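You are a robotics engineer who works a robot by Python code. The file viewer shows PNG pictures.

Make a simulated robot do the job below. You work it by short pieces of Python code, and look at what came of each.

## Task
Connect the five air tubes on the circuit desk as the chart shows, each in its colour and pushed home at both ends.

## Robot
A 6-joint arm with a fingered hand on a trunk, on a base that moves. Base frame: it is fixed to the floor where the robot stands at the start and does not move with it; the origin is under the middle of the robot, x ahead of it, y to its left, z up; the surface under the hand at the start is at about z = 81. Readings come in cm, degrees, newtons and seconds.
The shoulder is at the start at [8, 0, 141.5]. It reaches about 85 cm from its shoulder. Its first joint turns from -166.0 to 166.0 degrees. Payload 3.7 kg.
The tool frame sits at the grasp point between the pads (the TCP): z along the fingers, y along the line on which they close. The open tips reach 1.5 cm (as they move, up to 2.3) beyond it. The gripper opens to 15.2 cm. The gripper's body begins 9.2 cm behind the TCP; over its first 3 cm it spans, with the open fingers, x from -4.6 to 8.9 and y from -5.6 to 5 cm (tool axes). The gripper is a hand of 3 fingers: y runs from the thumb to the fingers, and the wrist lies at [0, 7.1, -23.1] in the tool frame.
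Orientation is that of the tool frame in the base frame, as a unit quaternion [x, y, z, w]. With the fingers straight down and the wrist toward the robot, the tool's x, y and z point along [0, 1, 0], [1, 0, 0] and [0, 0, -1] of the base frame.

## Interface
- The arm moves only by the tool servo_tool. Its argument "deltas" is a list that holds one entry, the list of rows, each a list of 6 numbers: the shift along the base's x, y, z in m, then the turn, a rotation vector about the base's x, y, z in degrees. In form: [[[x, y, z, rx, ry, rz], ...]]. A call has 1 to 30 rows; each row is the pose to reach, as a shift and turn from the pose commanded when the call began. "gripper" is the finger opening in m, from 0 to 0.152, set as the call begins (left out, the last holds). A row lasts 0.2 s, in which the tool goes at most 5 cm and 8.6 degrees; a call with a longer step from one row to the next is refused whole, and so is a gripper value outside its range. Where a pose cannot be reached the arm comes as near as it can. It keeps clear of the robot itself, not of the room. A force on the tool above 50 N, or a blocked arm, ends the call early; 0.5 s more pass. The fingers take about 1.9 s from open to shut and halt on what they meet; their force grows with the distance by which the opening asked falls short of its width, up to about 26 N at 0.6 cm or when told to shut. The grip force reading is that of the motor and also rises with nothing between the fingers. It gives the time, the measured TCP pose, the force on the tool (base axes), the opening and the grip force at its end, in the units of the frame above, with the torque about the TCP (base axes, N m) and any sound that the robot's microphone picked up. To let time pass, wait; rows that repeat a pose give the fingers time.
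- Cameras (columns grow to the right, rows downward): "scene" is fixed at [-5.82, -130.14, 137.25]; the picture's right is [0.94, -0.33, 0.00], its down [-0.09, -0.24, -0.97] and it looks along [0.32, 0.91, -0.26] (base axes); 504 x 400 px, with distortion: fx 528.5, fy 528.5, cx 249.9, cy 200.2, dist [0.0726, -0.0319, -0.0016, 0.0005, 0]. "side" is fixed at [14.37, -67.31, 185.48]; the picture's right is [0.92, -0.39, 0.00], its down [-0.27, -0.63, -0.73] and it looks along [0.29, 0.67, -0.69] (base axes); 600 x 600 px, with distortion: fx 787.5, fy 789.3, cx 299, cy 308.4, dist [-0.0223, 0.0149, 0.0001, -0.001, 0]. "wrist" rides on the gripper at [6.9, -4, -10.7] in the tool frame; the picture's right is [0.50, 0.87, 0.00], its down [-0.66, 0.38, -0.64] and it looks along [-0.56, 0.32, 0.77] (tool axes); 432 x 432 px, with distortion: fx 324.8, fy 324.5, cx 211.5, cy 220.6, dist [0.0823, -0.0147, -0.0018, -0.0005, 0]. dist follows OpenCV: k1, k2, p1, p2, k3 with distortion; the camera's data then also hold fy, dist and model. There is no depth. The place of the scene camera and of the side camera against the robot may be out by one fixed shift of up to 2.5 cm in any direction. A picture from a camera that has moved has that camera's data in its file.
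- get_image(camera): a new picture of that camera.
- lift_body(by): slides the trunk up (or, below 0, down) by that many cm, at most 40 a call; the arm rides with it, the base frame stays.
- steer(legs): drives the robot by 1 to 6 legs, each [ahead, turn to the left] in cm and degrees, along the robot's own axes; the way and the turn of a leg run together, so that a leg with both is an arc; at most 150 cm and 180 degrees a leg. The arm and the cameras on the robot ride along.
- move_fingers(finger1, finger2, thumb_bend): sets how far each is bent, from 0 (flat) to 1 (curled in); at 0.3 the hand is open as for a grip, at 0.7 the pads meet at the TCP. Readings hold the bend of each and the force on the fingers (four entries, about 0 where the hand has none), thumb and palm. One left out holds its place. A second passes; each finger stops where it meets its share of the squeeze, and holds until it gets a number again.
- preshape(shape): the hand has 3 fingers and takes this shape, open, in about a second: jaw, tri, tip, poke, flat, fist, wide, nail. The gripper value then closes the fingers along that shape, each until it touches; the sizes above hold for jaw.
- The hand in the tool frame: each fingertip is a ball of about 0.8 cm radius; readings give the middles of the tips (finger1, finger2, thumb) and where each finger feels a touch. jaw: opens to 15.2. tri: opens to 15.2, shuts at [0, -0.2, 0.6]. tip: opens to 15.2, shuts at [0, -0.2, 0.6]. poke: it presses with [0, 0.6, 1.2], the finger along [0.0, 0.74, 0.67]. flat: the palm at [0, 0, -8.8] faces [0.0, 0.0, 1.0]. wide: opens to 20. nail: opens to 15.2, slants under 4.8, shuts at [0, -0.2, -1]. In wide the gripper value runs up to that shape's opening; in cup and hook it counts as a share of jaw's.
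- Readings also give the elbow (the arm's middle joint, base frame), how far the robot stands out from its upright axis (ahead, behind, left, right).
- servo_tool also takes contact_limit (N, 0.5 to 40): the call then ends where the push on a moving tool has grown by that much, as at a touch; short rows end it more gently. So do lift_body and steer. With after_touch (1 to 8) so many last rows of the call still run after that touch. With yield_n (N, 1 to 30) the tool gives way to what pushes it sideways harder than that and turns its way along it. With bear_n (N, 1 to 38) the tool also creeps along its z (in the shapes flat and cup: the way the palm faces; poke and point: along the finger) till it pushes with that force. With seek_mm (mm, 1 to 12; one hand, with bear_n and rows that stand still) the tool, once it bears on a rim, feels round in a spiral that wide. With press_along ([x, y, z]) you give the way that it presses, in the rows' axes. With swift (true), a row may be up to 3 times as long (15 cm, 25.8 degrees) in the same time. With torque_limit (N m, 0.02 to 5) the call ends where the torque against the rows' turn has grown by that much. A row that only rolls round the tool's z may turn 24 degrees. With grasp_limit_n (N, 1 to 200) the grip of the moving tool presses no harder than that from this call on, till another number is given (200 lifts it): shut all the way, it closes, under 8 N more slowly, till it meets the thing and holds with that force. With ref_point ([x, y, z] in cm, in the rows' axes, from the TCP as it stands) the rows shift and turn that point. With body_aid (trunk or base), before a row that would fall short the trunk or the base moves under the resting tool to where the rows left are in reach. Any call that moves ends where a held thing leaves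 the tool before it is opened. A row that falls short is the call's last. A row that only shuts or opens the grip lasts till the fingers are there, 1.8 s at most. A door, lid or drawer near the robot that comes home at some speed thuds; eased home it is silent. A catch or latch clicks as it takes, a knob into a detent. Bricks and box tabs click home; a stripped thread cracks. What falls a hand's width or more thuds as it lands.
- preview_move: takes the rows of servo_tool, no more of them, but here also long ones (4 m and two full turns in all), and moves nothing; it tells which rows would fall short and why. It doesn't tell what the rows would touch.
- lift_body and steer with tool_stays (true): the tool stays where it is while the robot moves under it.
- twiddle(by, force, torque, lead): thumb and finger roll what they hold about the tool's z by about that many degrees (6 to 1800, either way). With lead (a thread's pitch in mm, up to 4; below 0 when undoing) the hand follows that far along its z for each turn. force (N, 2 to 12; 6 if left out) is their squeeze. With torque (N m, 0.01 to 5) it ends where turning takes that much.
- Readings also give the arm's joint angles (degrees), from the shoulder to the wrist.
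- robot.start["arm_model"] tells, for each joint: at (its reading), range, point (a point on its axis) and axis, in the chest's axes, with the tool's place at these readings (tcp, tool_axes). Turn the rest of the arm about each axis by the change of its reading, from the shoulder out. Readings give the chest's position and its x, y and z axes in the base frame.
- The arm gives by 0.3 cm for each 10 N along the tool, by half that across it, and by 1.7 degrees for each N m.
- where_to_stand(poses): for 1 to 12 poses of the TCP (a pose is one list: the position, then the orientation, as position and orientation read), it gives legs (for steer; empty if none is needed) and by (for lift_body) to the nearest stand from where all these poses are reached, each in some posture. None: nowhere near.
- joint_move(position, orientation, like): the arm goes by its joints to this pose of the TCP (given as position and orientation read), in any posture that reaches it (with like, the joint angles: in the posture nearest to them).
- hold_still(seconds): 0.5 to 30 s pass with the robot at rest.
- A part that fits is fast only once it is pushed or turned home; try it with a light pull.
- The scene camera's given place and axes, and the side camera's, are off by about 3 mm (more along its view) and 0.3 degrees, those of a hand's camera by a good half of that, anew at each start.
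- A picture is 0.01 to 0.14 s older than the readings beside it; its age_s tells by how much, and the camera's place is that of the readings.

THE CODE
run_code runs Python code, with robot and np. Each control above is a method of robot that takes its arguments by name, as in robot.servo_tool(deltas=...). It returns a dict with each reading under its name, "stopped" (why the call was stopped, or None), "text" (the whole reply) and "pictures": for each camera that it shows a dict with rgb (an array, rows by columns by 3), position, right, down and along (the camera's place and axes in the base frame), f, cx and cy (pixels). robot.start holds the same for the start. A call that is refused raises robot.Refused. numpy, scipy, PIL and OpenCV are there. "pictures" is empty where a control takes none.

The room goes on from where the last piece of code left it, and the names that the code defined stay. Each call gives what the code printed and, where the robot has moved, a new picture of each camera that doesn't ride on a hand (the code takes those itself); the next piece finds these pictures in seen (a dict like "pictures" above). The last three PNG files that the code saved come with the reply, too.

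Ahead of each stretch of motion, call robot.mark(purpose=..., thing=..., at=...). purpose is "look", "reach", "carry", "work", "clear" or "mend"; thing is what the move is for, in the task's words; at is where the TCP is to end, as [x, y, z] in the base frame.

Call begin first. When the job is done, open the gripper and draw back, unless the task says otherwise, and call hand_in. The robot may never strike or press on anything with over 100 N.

Request:
begin()

```text
The code runs in /workdir/runs/start0.
time: 0.0
position: [36.39, 47.57, 105.81]
orientation: [0.707, 0.707, 0.0, 0.0]
wrist_force: [0.1, -0.3, 0.7]
moment: [0.0, 0.01, -0.03]
finger_gap: 15.2
grasp_force: 0.2
shape: jaw
bend: [0.3, 0.3, 0.3]
finger forces: [0.0, 0.1, 0.0, 0.0, 0.0, 0.0]
fingertips: [[7.33, 4.18, 0.66], [-7.23, 4.16, 0.62], [-0.04, -8.41, 0.63]]
joint angles: [-53.3, 70.7, 0.0, 17.1, 33.4, -110.8, 58.9]
elbow: [28.08, 26.44, 133.56]
trunk travel left (down, up): [-77.5, 6.5]
robot x, y, heading: [-0.04, 0.22, 0.1]
stands out: [49.6, 26.8, 57.2, 30.4]
chest position: [0.05, 0.01, 141.54]
chest axes: [[1.0, 0.0, 0.0], [0.0, 1.0, -0.0002], [0.0, 0.0002, 1.0]]
at 0 s; pictures: scene, side
```

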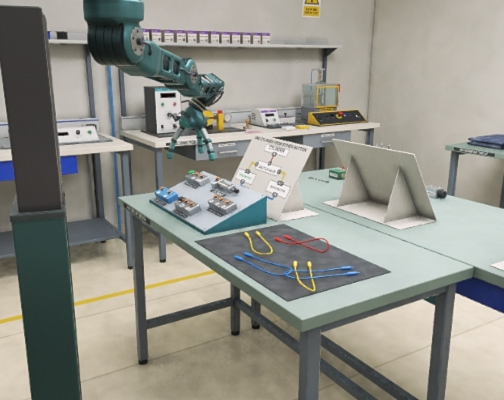

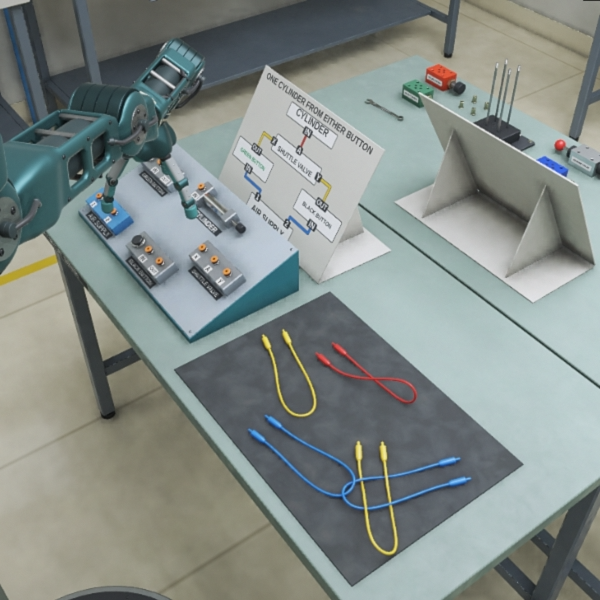

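```python
from PIL import Image
import json
print({k:(v if k not in('pictures','text') else None) for k,v in robot.start.items()})
for cam in ['scene','side','wrist']:
    r=robot.get_image(camera=cam)
    p=r['pictures'][cam]
    print(cam,{k:v for k,v in p.items() if k!='rgb'})
    Image.fromarray(p['rgb']).save(f'{cam}0.png')
im=Image.open('side0.png')
im.crop((60,50,400,350)).resize((1360,1200),Image.LANCZOS).save('a.png')
Image.open('wrist0.png').resize((1296,1296),Image.LANCZOS).save('b.png')
Image.open('scene0.png').crop((130,120,400,310)).resize((1350,950),Image.LANCZOS).save('c.png')
```

```text
{'stopped': None, 'text': None, 'time': 0.0, 'position': [36.39, 47.57, 105.81], 'orientation': [0.707, 0.707, 0.0, 0.0], 'wrist_force': [0.1, -0.3, 0.7], 'moment': [0.0, 0.01, -0.03], 'finger_gap': 15.2, 'grasp_force': 0.2, 'shape': 'jaw', 'bend': [0.3, 0.3, 0.3], 'finger forces': [0.0, 0.1, 0.0, 0.0, 0.0, 0.0], 'fingertips': [[7.33, 4.18, 0.66], [-7.23, 4.16, 0.62], [-0.04, -8.41, 0.63]], 'joint angles': [-53.3, 70.7, 0.0, 17.1, 33.4, -110.8, 58.9], 'elbow': [28.08, 26.44, 133.56], 'trunk travel left (down, up)': [-77.5, 6.5], 'robot x, y, heading': [-0.04, 0.22, 0.1], 'stands out': [49.6, 26.8, 57.2, 30.4], 'chest position': [0.05, 0.01, 141.54], 'chest axes': [[1.0, 0.0, 0.0], [0.0, 1.0, -0.0002], [0.0, 0.0002, 1.0]], 'pictures': None, 'arm_model': {'at': [-53.25, 70.68, 0.0, 17.11, 33.42, -110.77, 58.9], 'range': [[-164.0, 164.0], [-66.0, 124.0], [0.0, 0.0], [2.0, 147.0], [-164.0, 164.0], [-115.0, 55.0], [-172.0, 172.0]], 'point': [[8.0, -0.03, 9.83], [8.0, -0.03, 0.01], [13.78, 7.72, -3.38], [27.96, 26.71, -7.97], [32.89, 33.31, -11.8], [43.53, 47.56, -12.48], [39.03, 47.56, -17.84]], 'axis': [[0.0, 0.0002, -1.0], [0.8013, -0.5983, -0.0001], [0.0, 0.0, 0.0], [0.8013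, -0.5983, -0.0001], [0.5978, 0.8007, -0.0384], [0.6561, -0.5163, -0.5504], [-0.6426, 0.0002, -0.7662]], 'slides': [False, False, False, False, False, False, False], 'tcp': [36.46, 47.57, -35.54], 'tool_axes': [[-0.0001, 1.0, 0.0004], [1.0, 0.0001, 0.0002], [0.0002, 0.0004, -1.0]]}}
scene {'position': array([  -5.82, -130.14,  137.25]), 'right': array([ 0.943 , -0.3327,  0.    ]), 'down': array([-0.0852, -0.2414, -0.9667]), 'along': array([ 0.3216,  0.9116, -0.256 ]), 'f': 528.5, 'cx': 249.9, 'cy': 200.2, 'fy': 528.5, 'dist': array([ 0.0726, -0.0319, -0.0016,  0.0005,  0.    ]), 'model': 'radial', 'age_s': 0.026}
side {'position': array([ 14.37, -67.31, 185.48]), 'right': array([ 0.9196, -0.393 ,  0.    ]), 'down': array([-0.2699, -0.6316, -0.7268]), 'along': array([ 0.2856,  0.6683, -0.6869]), 'f': 787.5, 'cx': 299.0, 'cy': 308.4, 'fy': 789.3, 'dist': array([-0.0223,  0.0149,  0.0001, -0.001 ,  0.    ]), 'model': 'radial', 'age_s': 0.036}
wrist {'position': array([ 32.42,  54.58, 116.64]), 'right': array([0.8661, 0.4999, 0.0011]), 'down': array([ 0.3817, -0.6626,  0.6444]), 'along': array([ 0.3229, -0.5577, -0.7646]), 'f': 324.8, 'cx': 211.5, 'cy': 220.6, 'fy': 324.5, 'dist': array([ 0.0823, -0.0147, -0.0018, -0.0005,  0.    ]), 'model': 'radial', 'age_s': 0.018}
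at 0 s; pictures: a.png, b.png, c.png
```

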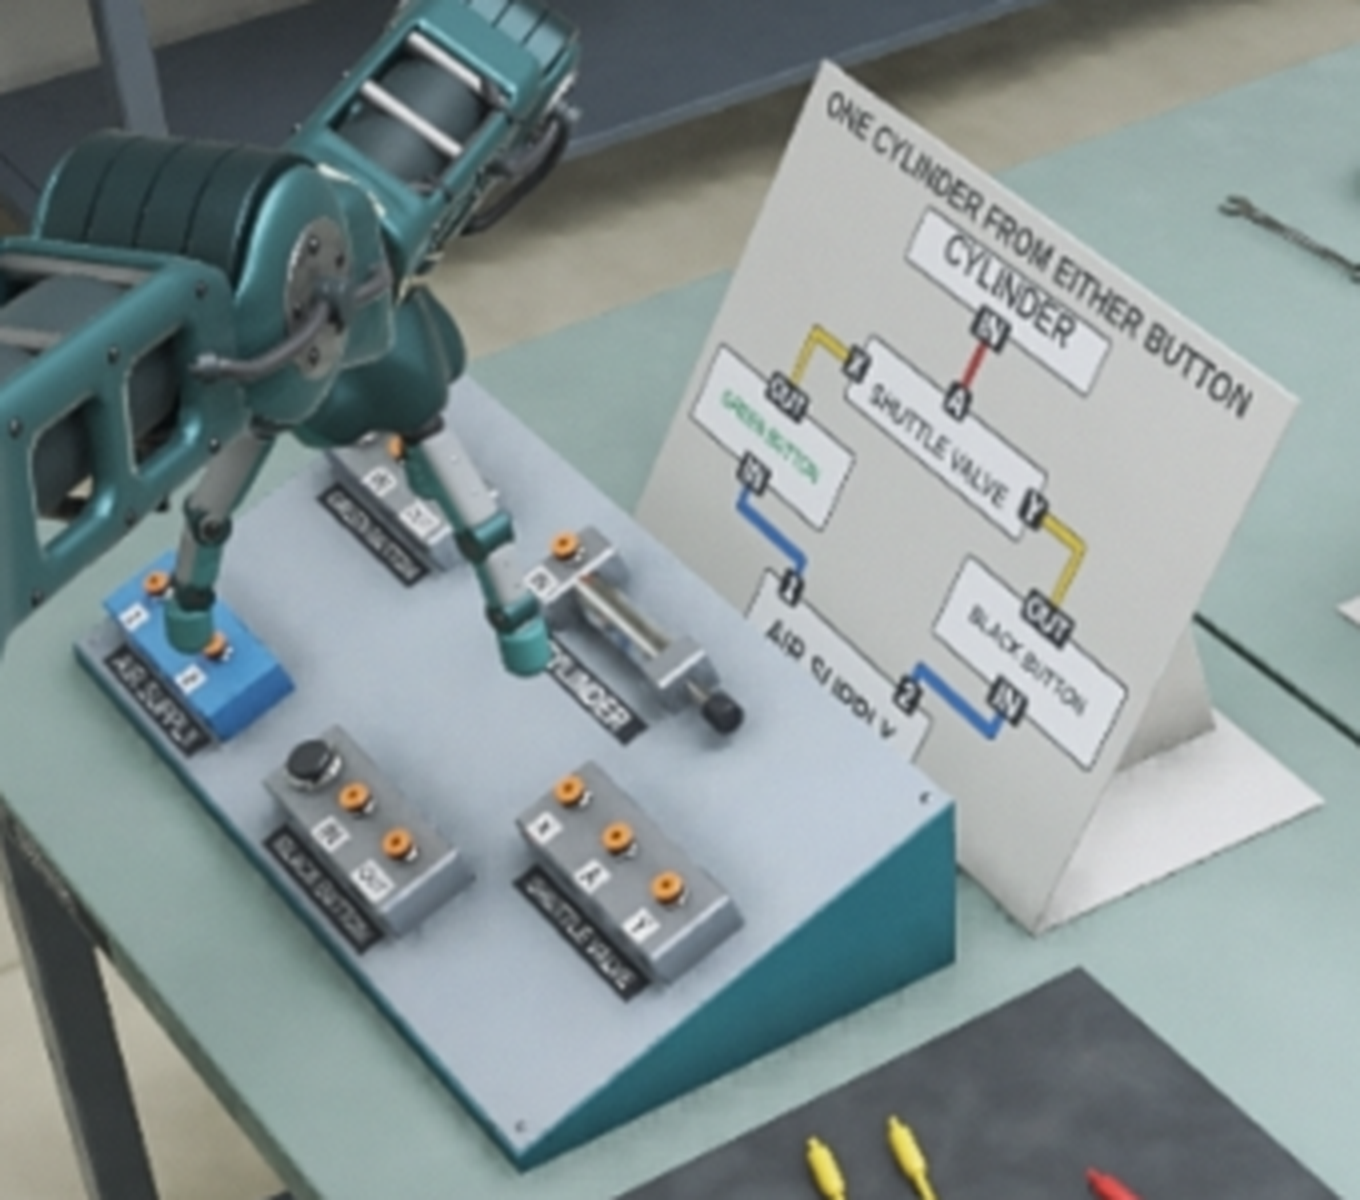

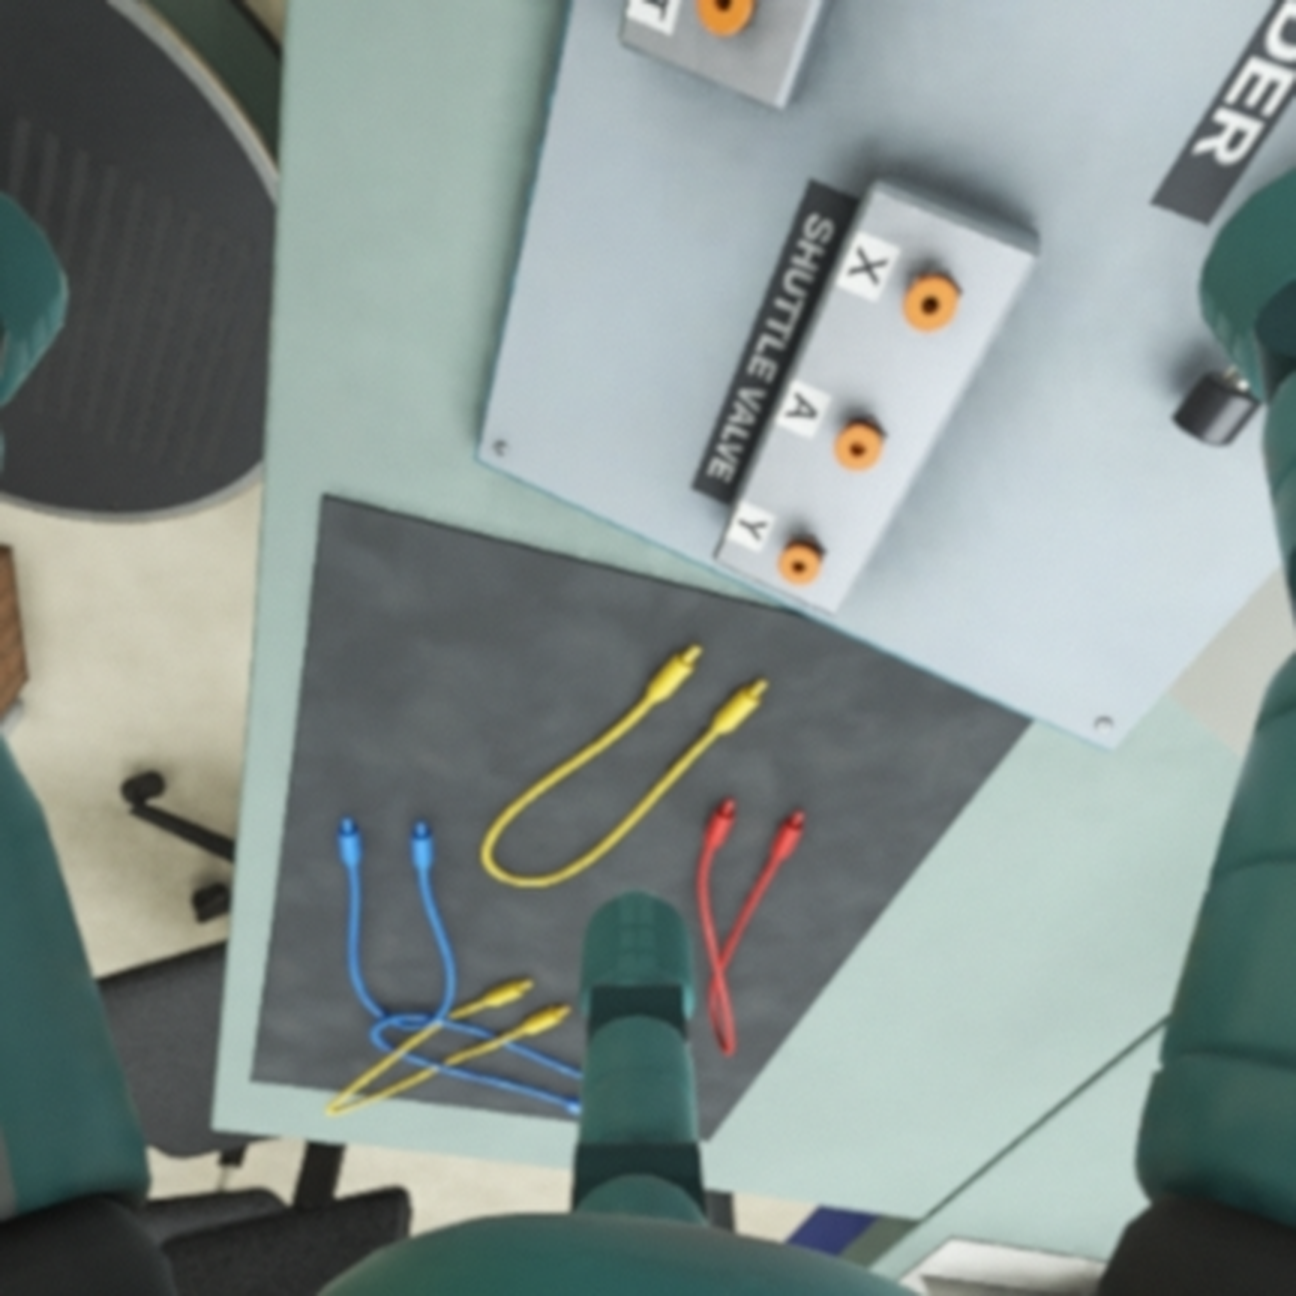

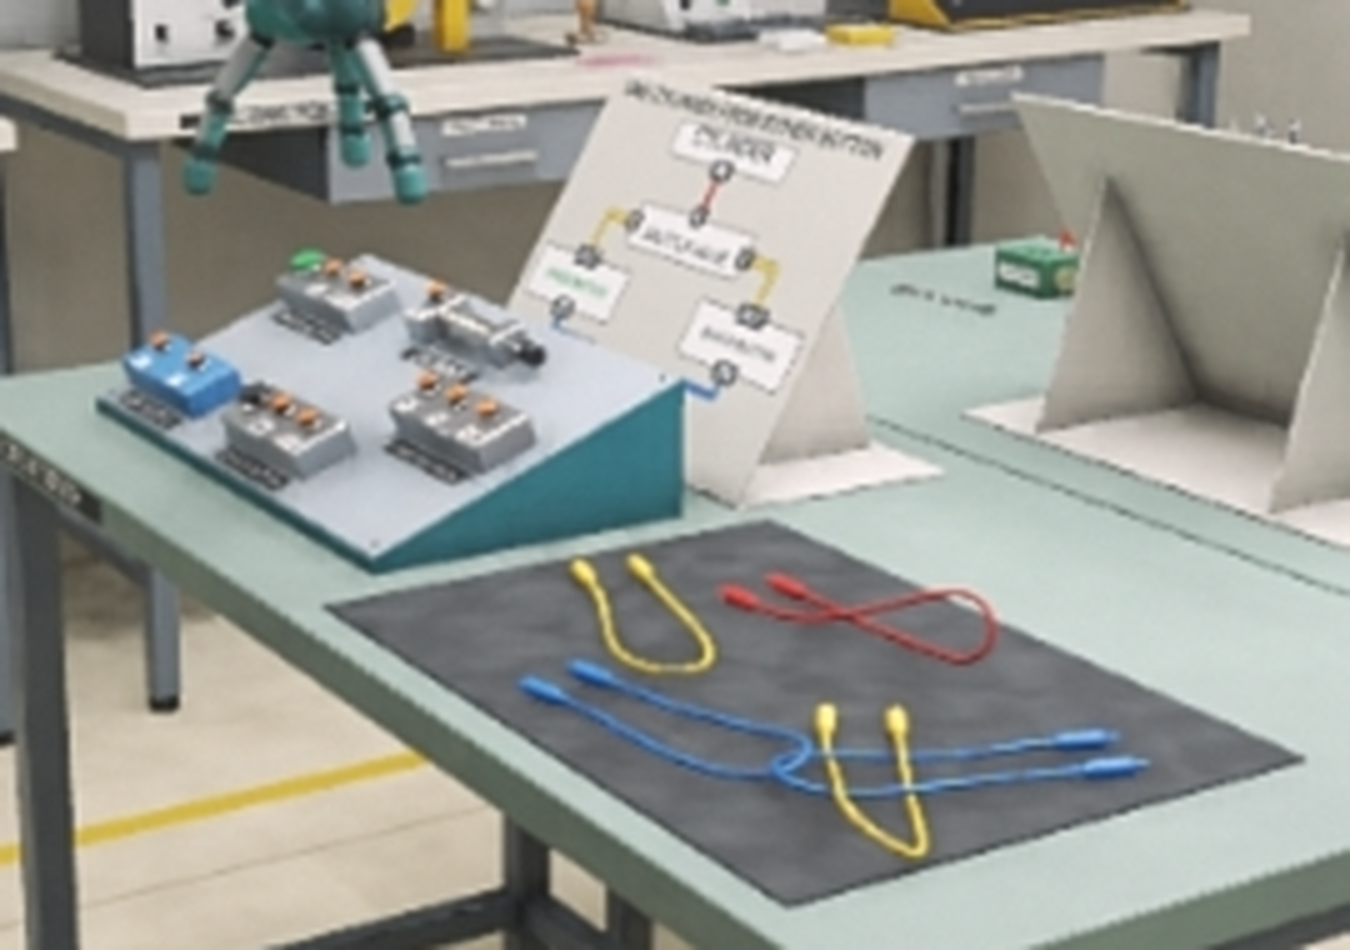

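```python
import cv2
from scipy.spatial.transform import Rotation as Rot
from scipy.optimize import least_squares
np.set_printoptions(precision=2,suppress=True,linewidth=160)
P0={}
for cam in ['scene','side','wrist']:
    P0[cam]=robot.get_image(camera=cam)['pictures'][cam]
def K(p): return np.array([[p['f'],0,p['cx']],[0,p.get('fy',p['f']),p['cy']],[0,0,1.]])
def Rc(p):
    M=np.array([p['right'],p['down'],p['along']],float)
    u,s,vt=np.linalg.svd(M); return u@vt
def ray(p,uv):
    n=cv2.undistortPoints(np.array([[uv]],float),K(p),np.array(p['dist'],float))[0,0]
    d=Rc(p).T@np.array([n[0],n[1],1.]); return np.array(p['position'],float),d/np.linalg.norm(d)
def proj(p,X):
    X=np.atleast_2d(np.array(X,float)); Xc=(Rc(p)@(X-p['position']).T).T
    uv,_=cv2.projectPoints(Xc,np.zeros(3),np.zeros(3),K(p),np.array(p['dist'],float))
    return uv[:,0] if len(X)>1 else uv[0,0]
def onz(p,uv,z):
    o,d=ray(p,uv); return o+d*(z-o[2])/d[2]
def onplane(p,uv,P,n):
    o,d=ray(p,uv); return o+d*np.dot(np.array(P)-o,n)/np.dot(d,n)
def tri(obs):
    A=np.zeros((3,3));b=np.zeros(3);rs=[]
    for p,uv in obs:
        o,d=ray(p,uv);M=np.eye(3)-np.outer(d,d);A+=M;b+=M@o;rs.append((o,M))
    X=np.linalg.solve(A,b)
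    return X,[round(float(np.linalg.norm(M@(X-o))),2) for o,M in rs]
from PIL import ImageDraw
def crop(p,box,s,name,grid=0,marks=None):
    rgb=p['rgb'] if isinstance(p,dict) else p
    im=Image.fromarray(rgb).crop(box).resize((int((box[2]-box[0])*s),int((box[3]-box[1])*s)),Image.BICUBIC)
    d=ImageDraw.Draw(im)
    if grid:
        for x in range((box[0]//grid+1)*grid,box[2],grid):
            X=(x-box[0]+.5)*s; d.line([(X,0),(X,8)],fill=(255,0,255)); d.text((X+2,8),str(x),fill=(255,0,255))
        for y in range((box[1]//grid+1)*grid,box[3],grid):
            Y=(y-box[1]+.5)*s; d.line([(0,Y),(8,Y)],fill=(255,0,255)); d.text((10,Y-4),str(y),fill=(255,0,255))
    if marks is not None:
        for m in marks:
            X=(m[0]-box[0]+.5)*s;Y=(m[1]-box[1]+.5)*s
            d.line([(X-5,Y),(X+5,Y)],fill=(255,0,255));d.line([(X,Y-5),(X,Y+5)],fill=(255,0,255))
    if name: im.save(name)
    return im
crop(P0['side'],(230,310,490,570),5,'a.png',20)
crop(P0['side'],(310,440,400,530),12,'b.png',10)
crop(P0['wrist'],(90,200,290,390),6,'c.png',20)
```

```text
at 0 s; pictures: a.png, b.png, c.png
```

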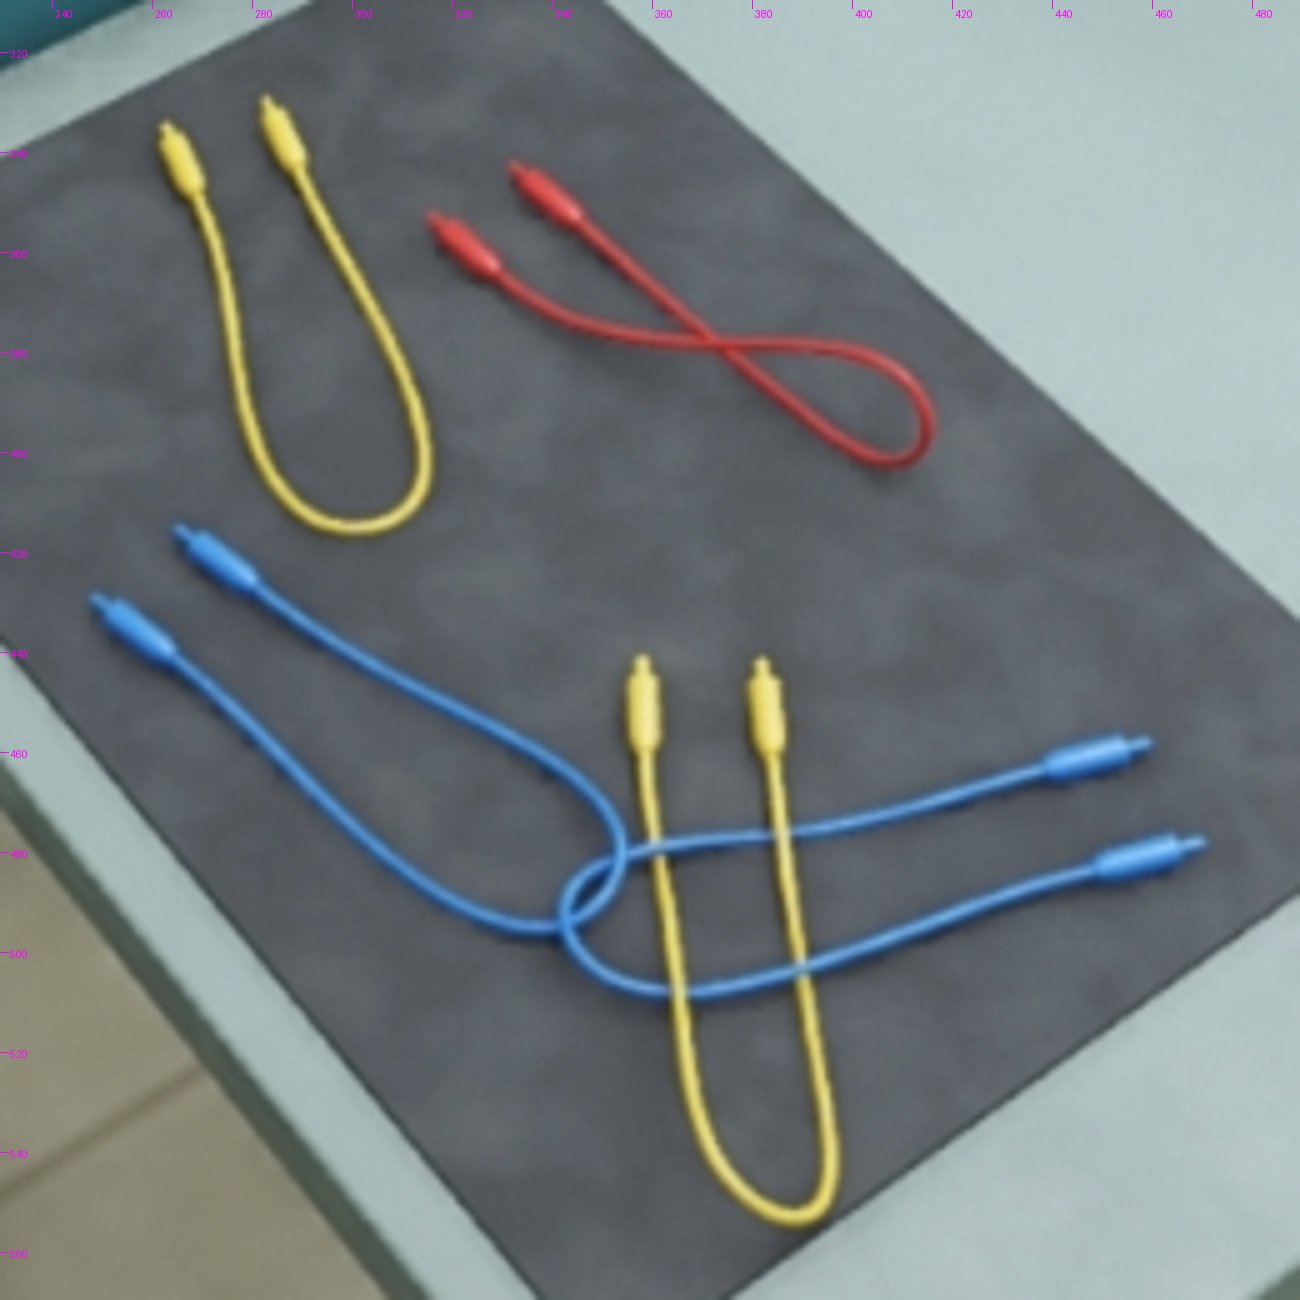

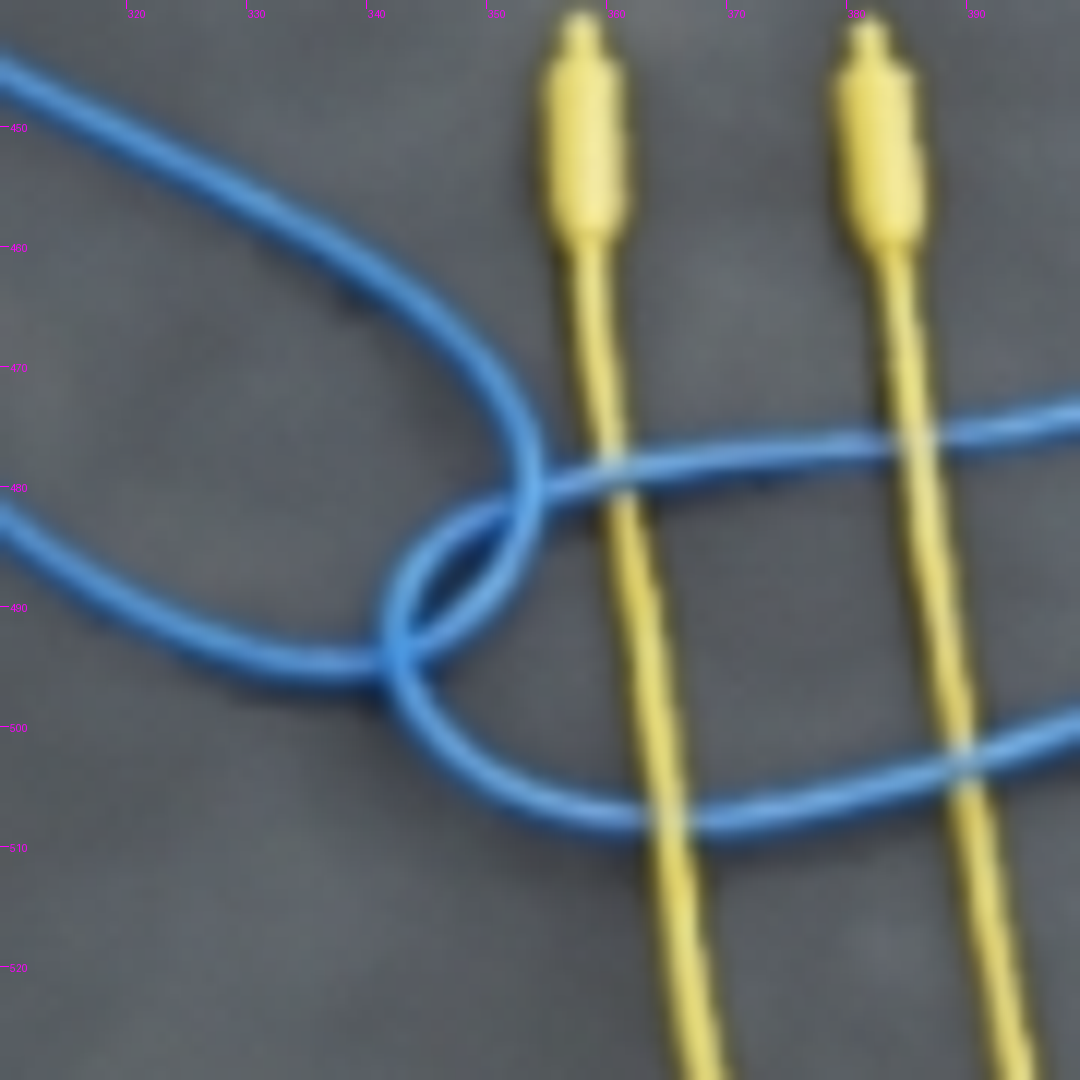

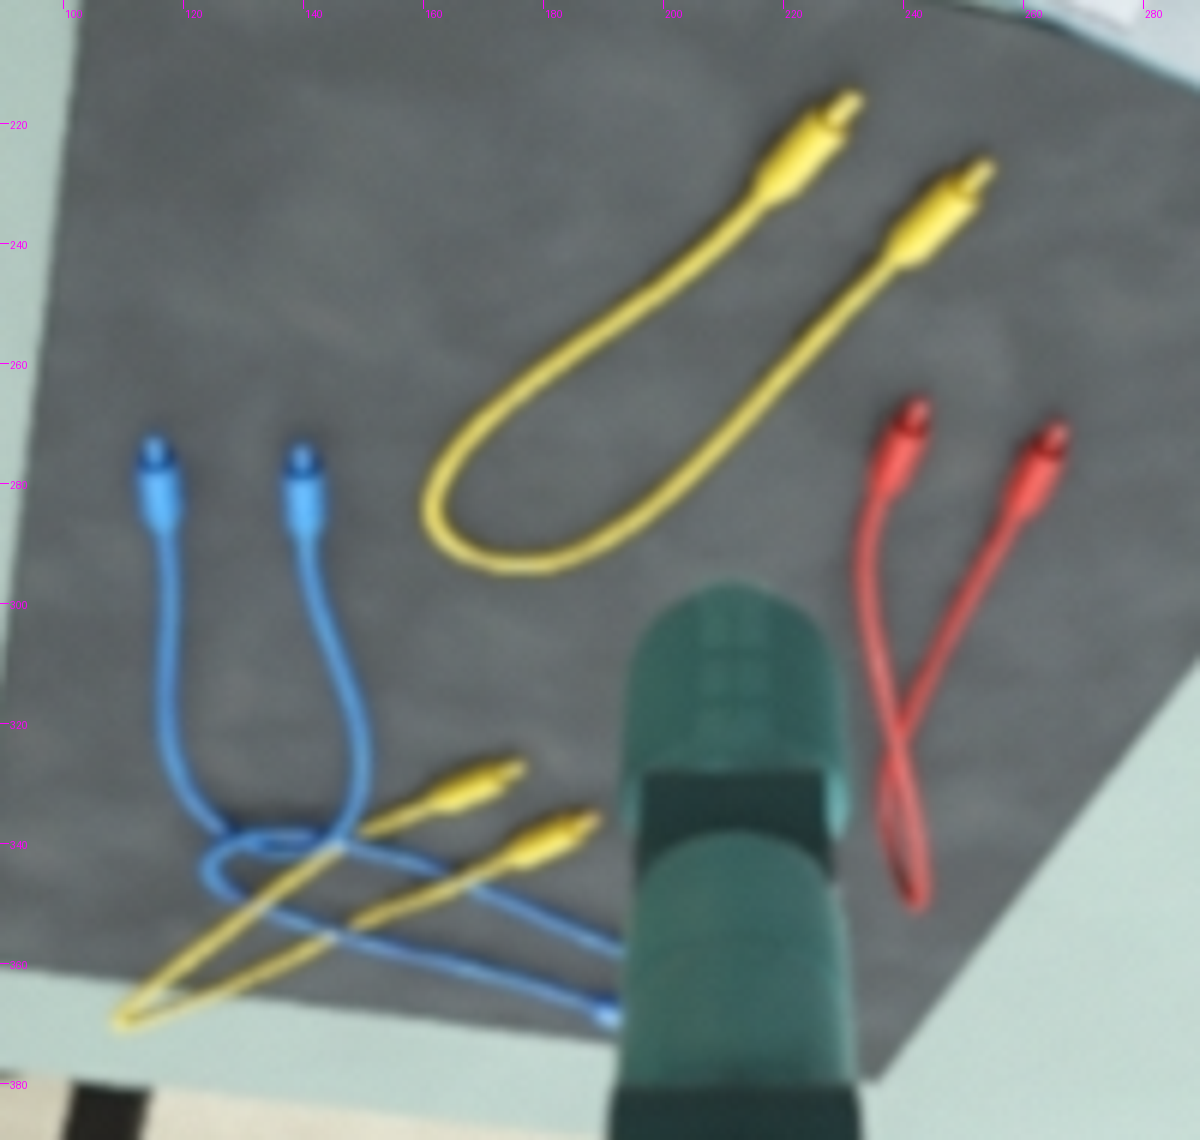

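```python
crop(P0['side'],(70,140,310,350),5,'a.png',10)
crop(P0['scene'],(140,160,280,240),9,'b.png',10)
crop(P0['scene'],(190,215,400,305),6,'c.png',10)
def blobs(p,kind='orange',minA=4):
    hsv=cv2.cvtColor(p['rgb'],cv2.COLOR_RGB2HSV).astype(int)
    H,S,V=hsv[...,0],hsv[...,1],hsv[...,2]
    m=((H>=7)&(H<=20)&(S>90)&(V>120)).astype(np.uint8)
    cs,_=cv2.findContours(m,cv2.RETR_EXTERNAL,cv2.CHAIN_APPROX_NONE)
    out=[]
    for c in cs:
        mm=np.zeros_like(m);cv2.drawContours(mm,[c],-1,1,-1)
        ys,xs=np.nonzero(mm)
        if len(xs)>=minA: out.append((round(xs.mean(),2),round(ys.mean(),2),len(xs)))
    return out
for c in P0: print(c,blobs(P0[c]))
```

```text
scene [(np.float64(227.0), np.float64(201.75), 4), (np.float64(220.5), np.float64(198.5), 4), (np.float64(309.2), np.float64(122.4), 5), (np.float64(216.7), np.float64(124.2), 10), (np.float64(246.91), np.float64(121.64), 11), (np.float64(218.83), np.float64(113.33), 18), (np.float64(338.5), np.float64(111.0), 6), (np.float64(338.15), np.float64(87.2), 20)]
side [(np.float64(225.94), np.float64(271.43), 35), (np.float64(158.74), np.float64(260.35), 34), (np.float64(213.66), np.float64(258.75), 32), (np.float64(147.81), np.float64(248.55), 31), (np.float64(201.84), np.float64(247.23), 31), (np.float64(113.12), np.float64(211.12), 8), (np.float64(98.62), np.float64(195.38), 13), (np.float64(200.73), np.float64(186.0), 22), (np.float64(158.57), np.float64(161.29), 7), (np.float64(450.25), np.float64(80.75), 16), (np.float64(452.21), np.float64(71.21), 14), (np.float64(440.5), np.float64(64.9), 10)]
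wrist [(np.float64(2.28), np.float64(214.93), 225), (np.float64(265.96), np.float64(187.37), 134), (np.float64(285.74), np.float64(148.16), 180), (np.float64(309.76), np.float64(100.12), 263), (np.float64(241.3), np.float64(4.7), 176)]
at 0 s; pictures: a.png, b.png, c.png
```

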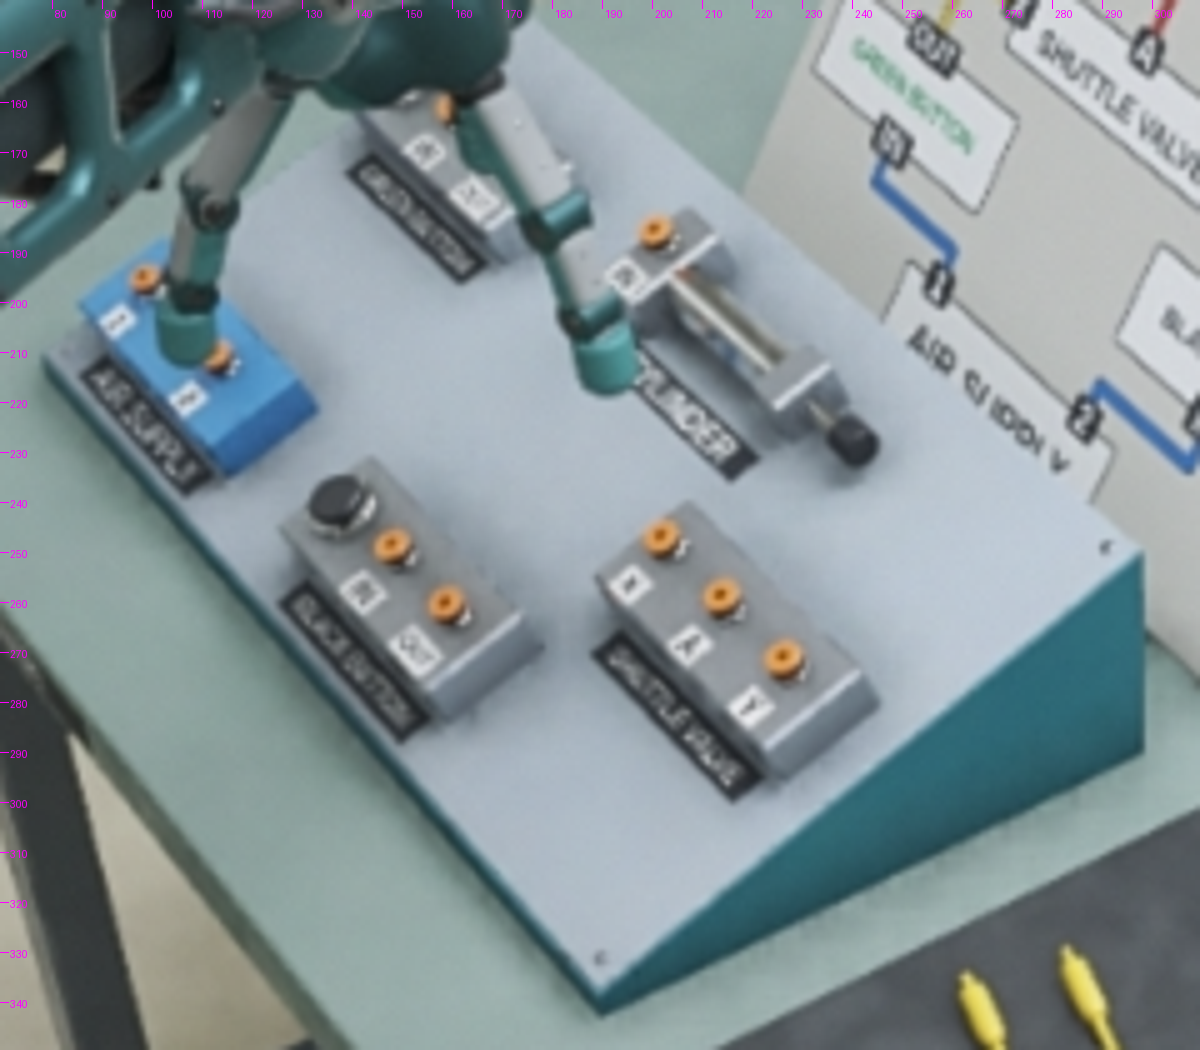

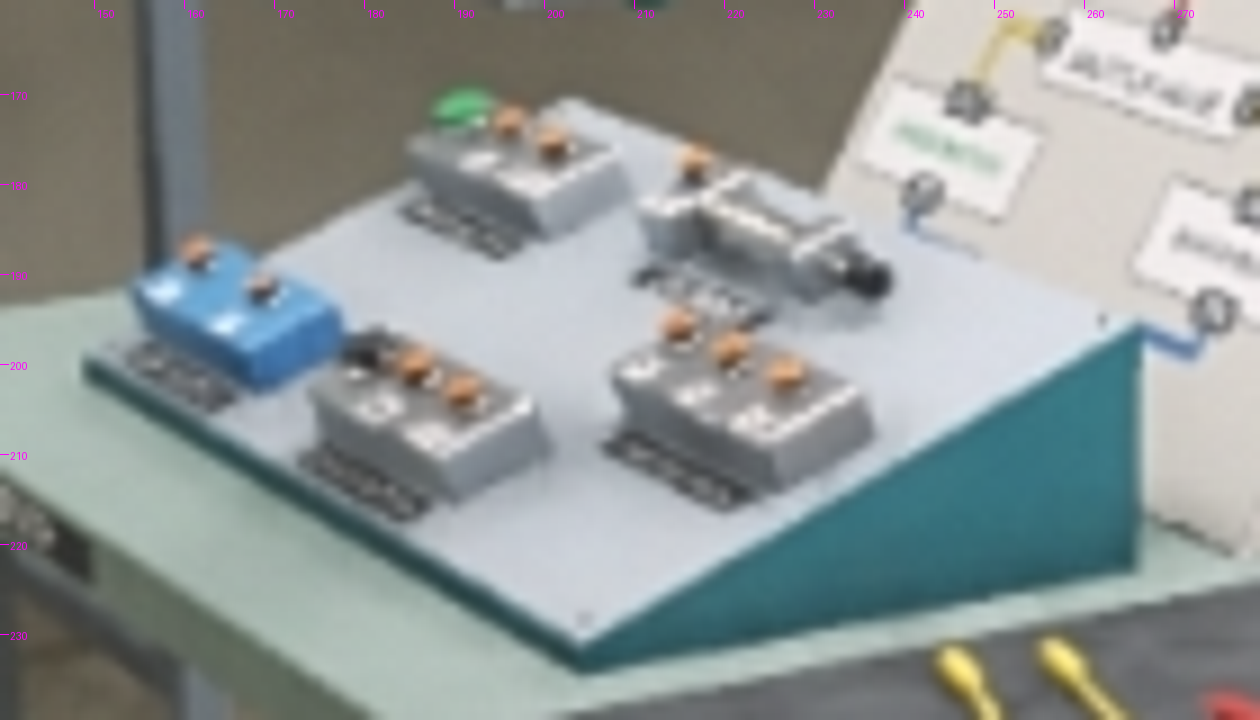

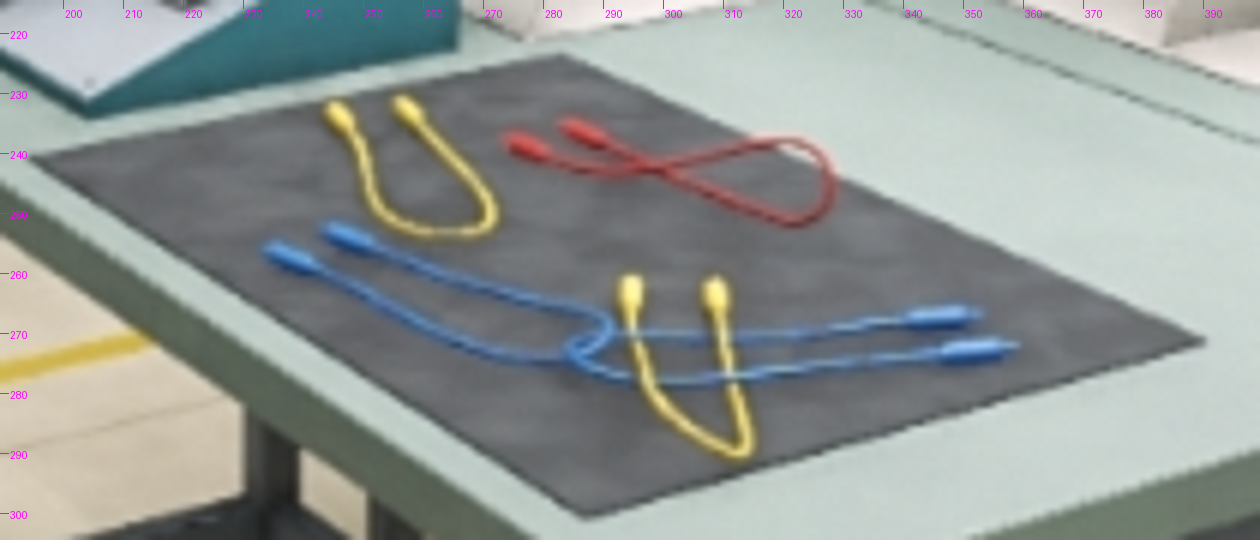

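```python
obs0={
'side':dict(Y=(225.9,271.0),A=(213.5,258.5),X=(201.5,246.9),Bout=(158.4,260.1),Bin=(147.6,248.4),Cyl=(200.4,185.5),S1=(98.1,194.8),S2=(112.6,210.5),
  sc1=(189.7,331.1),sc2=(290.7,248.9),m1=(174.3,369.5),m2=(330.2,291.8),m3=(523,464.5),m4=(352,586),
  Y1a=(265.7,341.7),Y1b=(286.3,336.7),Ra=(323.1,358.5),Rb=(339.4,349),B1a=(257.5,435),B1b=(274.2,422.2),Y2a=(358.3,451.6),Y2b=(382.6,452),B2a=(446.7,461.2),B2b=(457,480.8),
  d1=(189.5,337.5),d2=(298.0,249.7),d3=(77.8,210.5),d4=(298.2,289.8),d5=(190,342.6)),
'scene':dict(Y=(226.8,200.6),A=(220.6,197.9),X=(214.9,195.3),Bout=(190.7,202.5),Bin=(185.4,199.7),S1=(161.3,186.9),S2=(168.5,190.7),Cyl=(216.6,176.8),
  sc1=(204.4,228.2),sc2=(262.1,195.0),m1=(194.2,240.6),m2=(283,223.3),m3=(390.3,271.3),m4=(287,301.2),
  Y1a=(245.8,233.8),Y1b=(257.3,232.9),Ra=(277,239.1),Rb=(286.6,236.9),B1a=(237.8,257.6),B1b=(247.8,254.2),Y2a=(294.7,263.4),Y2b=(308.7,263.8),B2a=(345.8,267.4),B2b=(351.5,273.0),
  d1=(204.2,231),d2=(266.2,195.2),d3=(148.8,198.8),d4=(265.8,222.8),d5=(204.3,234.5)),
'wrist':dict(Y=(265.5,188.2),A=(285.3,149.3),X=(309.5,101.2),Bout=(240.8,0.5),sc1=(166.5,148.7),sc2=(367.3,240.3),m1=(107.3,164),m4=(83.3,360),m3=(235.5,380),
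  Y1a=(222.8,226.2),Y1b=(244.7,237.5),Ra=(239.3,276.3),Rb=(261.5,280),B1a=(116,282.5),B1b=(140,283.5),Y2a=(166.5,330.8),Y2b=(180,339.7),d1=(158.8,152.7),d2=(371,249))}
names=sorted(set(obs0['side'])|set(obs0['scene']))
def adj(p,dt,dr):
    q=dict(p);R=Rot.from_rotvec(np.radians(dr)).as_matrix()
    q['position']=np.array(p['position'])+dt
    for k in('right','down','along'): q[k]=R@np.array(p[k])
    return q
def cams(x):
    return {'side':adj(P0['side'],x[0:3]+x[3:6],x[6:9]),'scene':adj(P0['scene'],x[0:3]+x[9:12],x[12:15]),'wrist':adj(P0['wrist'],x[15:18],x[18:21])}
X0=np.array([tri([(P0[c],obs0[c][n]) for c in('side','scene')])[0] for n in names])
def res(x):
    C=cams(x);X=x[21:].reshape(-1,3);r=[x[0:3]/1.5,x[3:6]/.3,x[6:9]/.25,x[9:12]/.3,x[12:15]/.25,x[15:18]/.15,x[18:21]/.15]
    for c in C:
        ns=list(obs0[c]);uv=proj(C[c],X[[names.index(n) for n in ns]])
        r.append(((uv-np.array([obs0[c][n] for n in ns]))/.4).ravel())
    return np.concatenate(r)
s=least_squares(res,np.r_[np.zeros(21),X0.ravel()],loss='soft_l1')
print(s.x[:21].reshape(-1,3),np.std(s.fun[21:])*.4)
PT={n:v for n,v in zip(names,s.x[21:].reshape(-1,3))}
for n in names: print(n,PT[n])
C0=cams(s.x);xcal=s.x[:21].copy()
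cov=np.linalg.inv(s.jac.T@s.jac);print(np.sqrt(np.diag(cov))[:24])
```

```text
[[ 0.61 -0.79  1.23]
 [-0.04 -0.09  0.03]
 [-0.02  0.12  0.02]
 [ 0.06  0.06  0.01]
 [-0.42 -0.08  0.2 ]
 [-0.01  0.01 -0.01]
 [ 0.1  -0.01 -0.11]] 0.18303458680069343
A [45.44 45.6  89.51]
B1a [40.17  8.98 81.09]
B1b [43.79 10.51 80.97]
B2a [66.56 -7.97 80.94]
B2b [ 66.17 -11.83  80.85]
Bin [35.13 57.01 86.79]
Bout [36.15 52.61 86.79]
Cyl [49.49 65.27 92.78]
Ra [57.4  20.52 81.07]
Rb [61.19 21.54 81.03]
S1 [30.04 79.   86.99]
S2 [31.64 72.23 86.89]
X [44.46 49.97 89.44]
Y [46.43 41.22 89.48]
Y1a [49.31 28.62 81.07]
Y1b [53.33 28.32 81.06]
Y2a [54.14 -0.6  80.92]
Y2b [57.79 -2.24 80.94]
d1 [36.47 35.01 81.36]
d2 [61.07 40.72 90.35]
d3 [25.37 83.24 81.28]
d4 [60.97 40.49 80.11]
d5 [36.45 34.91 80.12]
m1 [31.68 29.57 80.12]
m2 [66.49 37.14 80.38]
m3 [ 78.03 -12.99  80.18]
m4 [ 43.22 -20.9   80.17]
sc1 [36.96 36.2  81.83]
sc2 [59.78 41.46 90.31]
[0.55 1.12 0.55 0.27 0.29 0.28 0.2  0.19 0.15 0.28 0.29 0.28 0.16 0.19 0.15 0.15 0.15 0.15 0.17 0.14 0.15 0.19 0.19 0.27]
at 0 s; pictures: none, as the robot has not moved
```

```python
from scipy.interpolate import splprep,splev
def cp(L): return [(230+x/5-.5,310+y/5-.5) for x,y in L]
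tr=dict(
Y1=cp([(166,122),(198,190),(222,265),(236,350),(255,450),(300,512),(360,528),(410,505),(427,455),(400,365),(350,265),(300,168),(267,96)]),
Y2=cp([(642,655),(646,752),(658,860),(678,990),(695,1110),(735,1185),(795,1218),(828,1190),(828,1120),(803,970),(783,835),(771,755),(762,657)]),
B1=cp([(92,597),(172,655),(250,722),(350,830),(450,905),(535,928),(595,905),(621,850),(590,795),(500,735),(350,652),(256,585),(175,527)]),
B2=cp([(1152,743),(1045,770),(900,812),(780,835),(660,848),(590,872),(566,920),(600,970),(680,992),(805,968),(950,915),(1095,870),(1207,842)]),
R=cp([(428,215),(498,268),(570,320),(650,340),(720,344),(830,350),(900,375),(928,425),(890,463),(820,430),(720,344),(578,215),(511,163)]))
for k,L in tr.items():
    X=np.array([onz(C0['side'],uv,80.8) for uv in L])
    tck,_=splprep(X[:,:2].T,s=0);Q=np.array(splev(np.linspace(0,1,400),tck)).T
    a=X[0]-X[1];b=X[-1]-X[-2]
    print(k,'len',np.linalg.norm(np.diff(Q,axis=0),axis=1).sum().round(1),'plug len',np.linalg.norm(a).round(2),np.linalg.norm(b).round(2),'head',np.degrees(np.arctan2(a[1],a[0])).round(1),np.degrees(np.arctan2(b[1],b[0])).round(1))
# table corners
for uv in [(118,198),(303,322),(473,265)]: print('table',onz(C0['scene'],uv,80.1))
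for uv in [(319,283),(391,250)]: print('chart foot',onz(C0['side'],uv,80.1))
print('chart top',tri([(C0['side'],(266,64.5)),(C0['scene'],(254,135.5))]),tri([(C0['side'],(384.5,149)),(C0['scene'],(312.5,146.5))]))
# desk frame
pp=np.array([PT[k] for k in ['Y','A','X','Bout','Bin','S1','S2','Cyl']])
u_,s_,vt=np.linalg.svd(pp-pp.mean(0));n=vt[2]*np.sign(vt[2][2]);print('normal',n*100,np.degrees(np.arccos(n[2])),np.degrees(np.arctan2(-n[1],-n[0])),(pp-pp.mean(0))@n)
for k,uv in dict(Gin=(196,172.5),Gout=(200.8,175.0)).items():
    PT[k]=onplane(C0['scene'],uv,pp.mean(0),n);print(k,PT[k],proj(C0['side'],PT[k]))
print('port height over plate',(pp.mean(0)-PT['sc1'])@n,(pp.mean(0)-PT['sc2'])@n)
crop(P0['wrist'],(205,205,265,255),18,'a.png',5)
crop(P0['wrist'],(250,70,350,210),8,'b.png',10)
crop(P0['side'],(0,20,240,260),5,'c.png',20)
```

```text
Y1 len 45.1 plug len 3.78 4.02 head 87.1 85.6
Y2 len 42.9 plug len 3.9 3.93 head 65.7 66.8
B1 len 44.3 plug len 3.68 3.76 head 115.8 115.3
B2 len 44.1 plug len 3.78 3.87 head -7.0 -7.5
R len 43.9 plug len 3.65 3.59 head 110.3 108.8
table [13.88 93.02 80.1 ]
table [ 42.46 -31.73  80.1 ]
table [103.4  -15.97  80.1 ]
chart foot [65.67 40.73 80.1 ]
chart foot [84.15 44.33 80.1 ]
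chart top (array([ 73.09,  87.38, 104.96]), [0.06, 0.06]) (array([ 79.96,  43.29, 106.66]), [0.07, 0.07])
normal [-34.    -8.59  93.65] 20.527065556303686 14.174372529539939 [ 0.03  0.01 -0.09  0.03  0.    0.02 -0.03  0.02]
Gin [44.46 78.41 92.14] [160.12 161.35]
Gout [45.31 73.7  92.02] [170.04 172.13]
port height over plate 3.4869309049349497 3.7506335030801066
at 0 s; pictures: a.png, b.png, c.png
```

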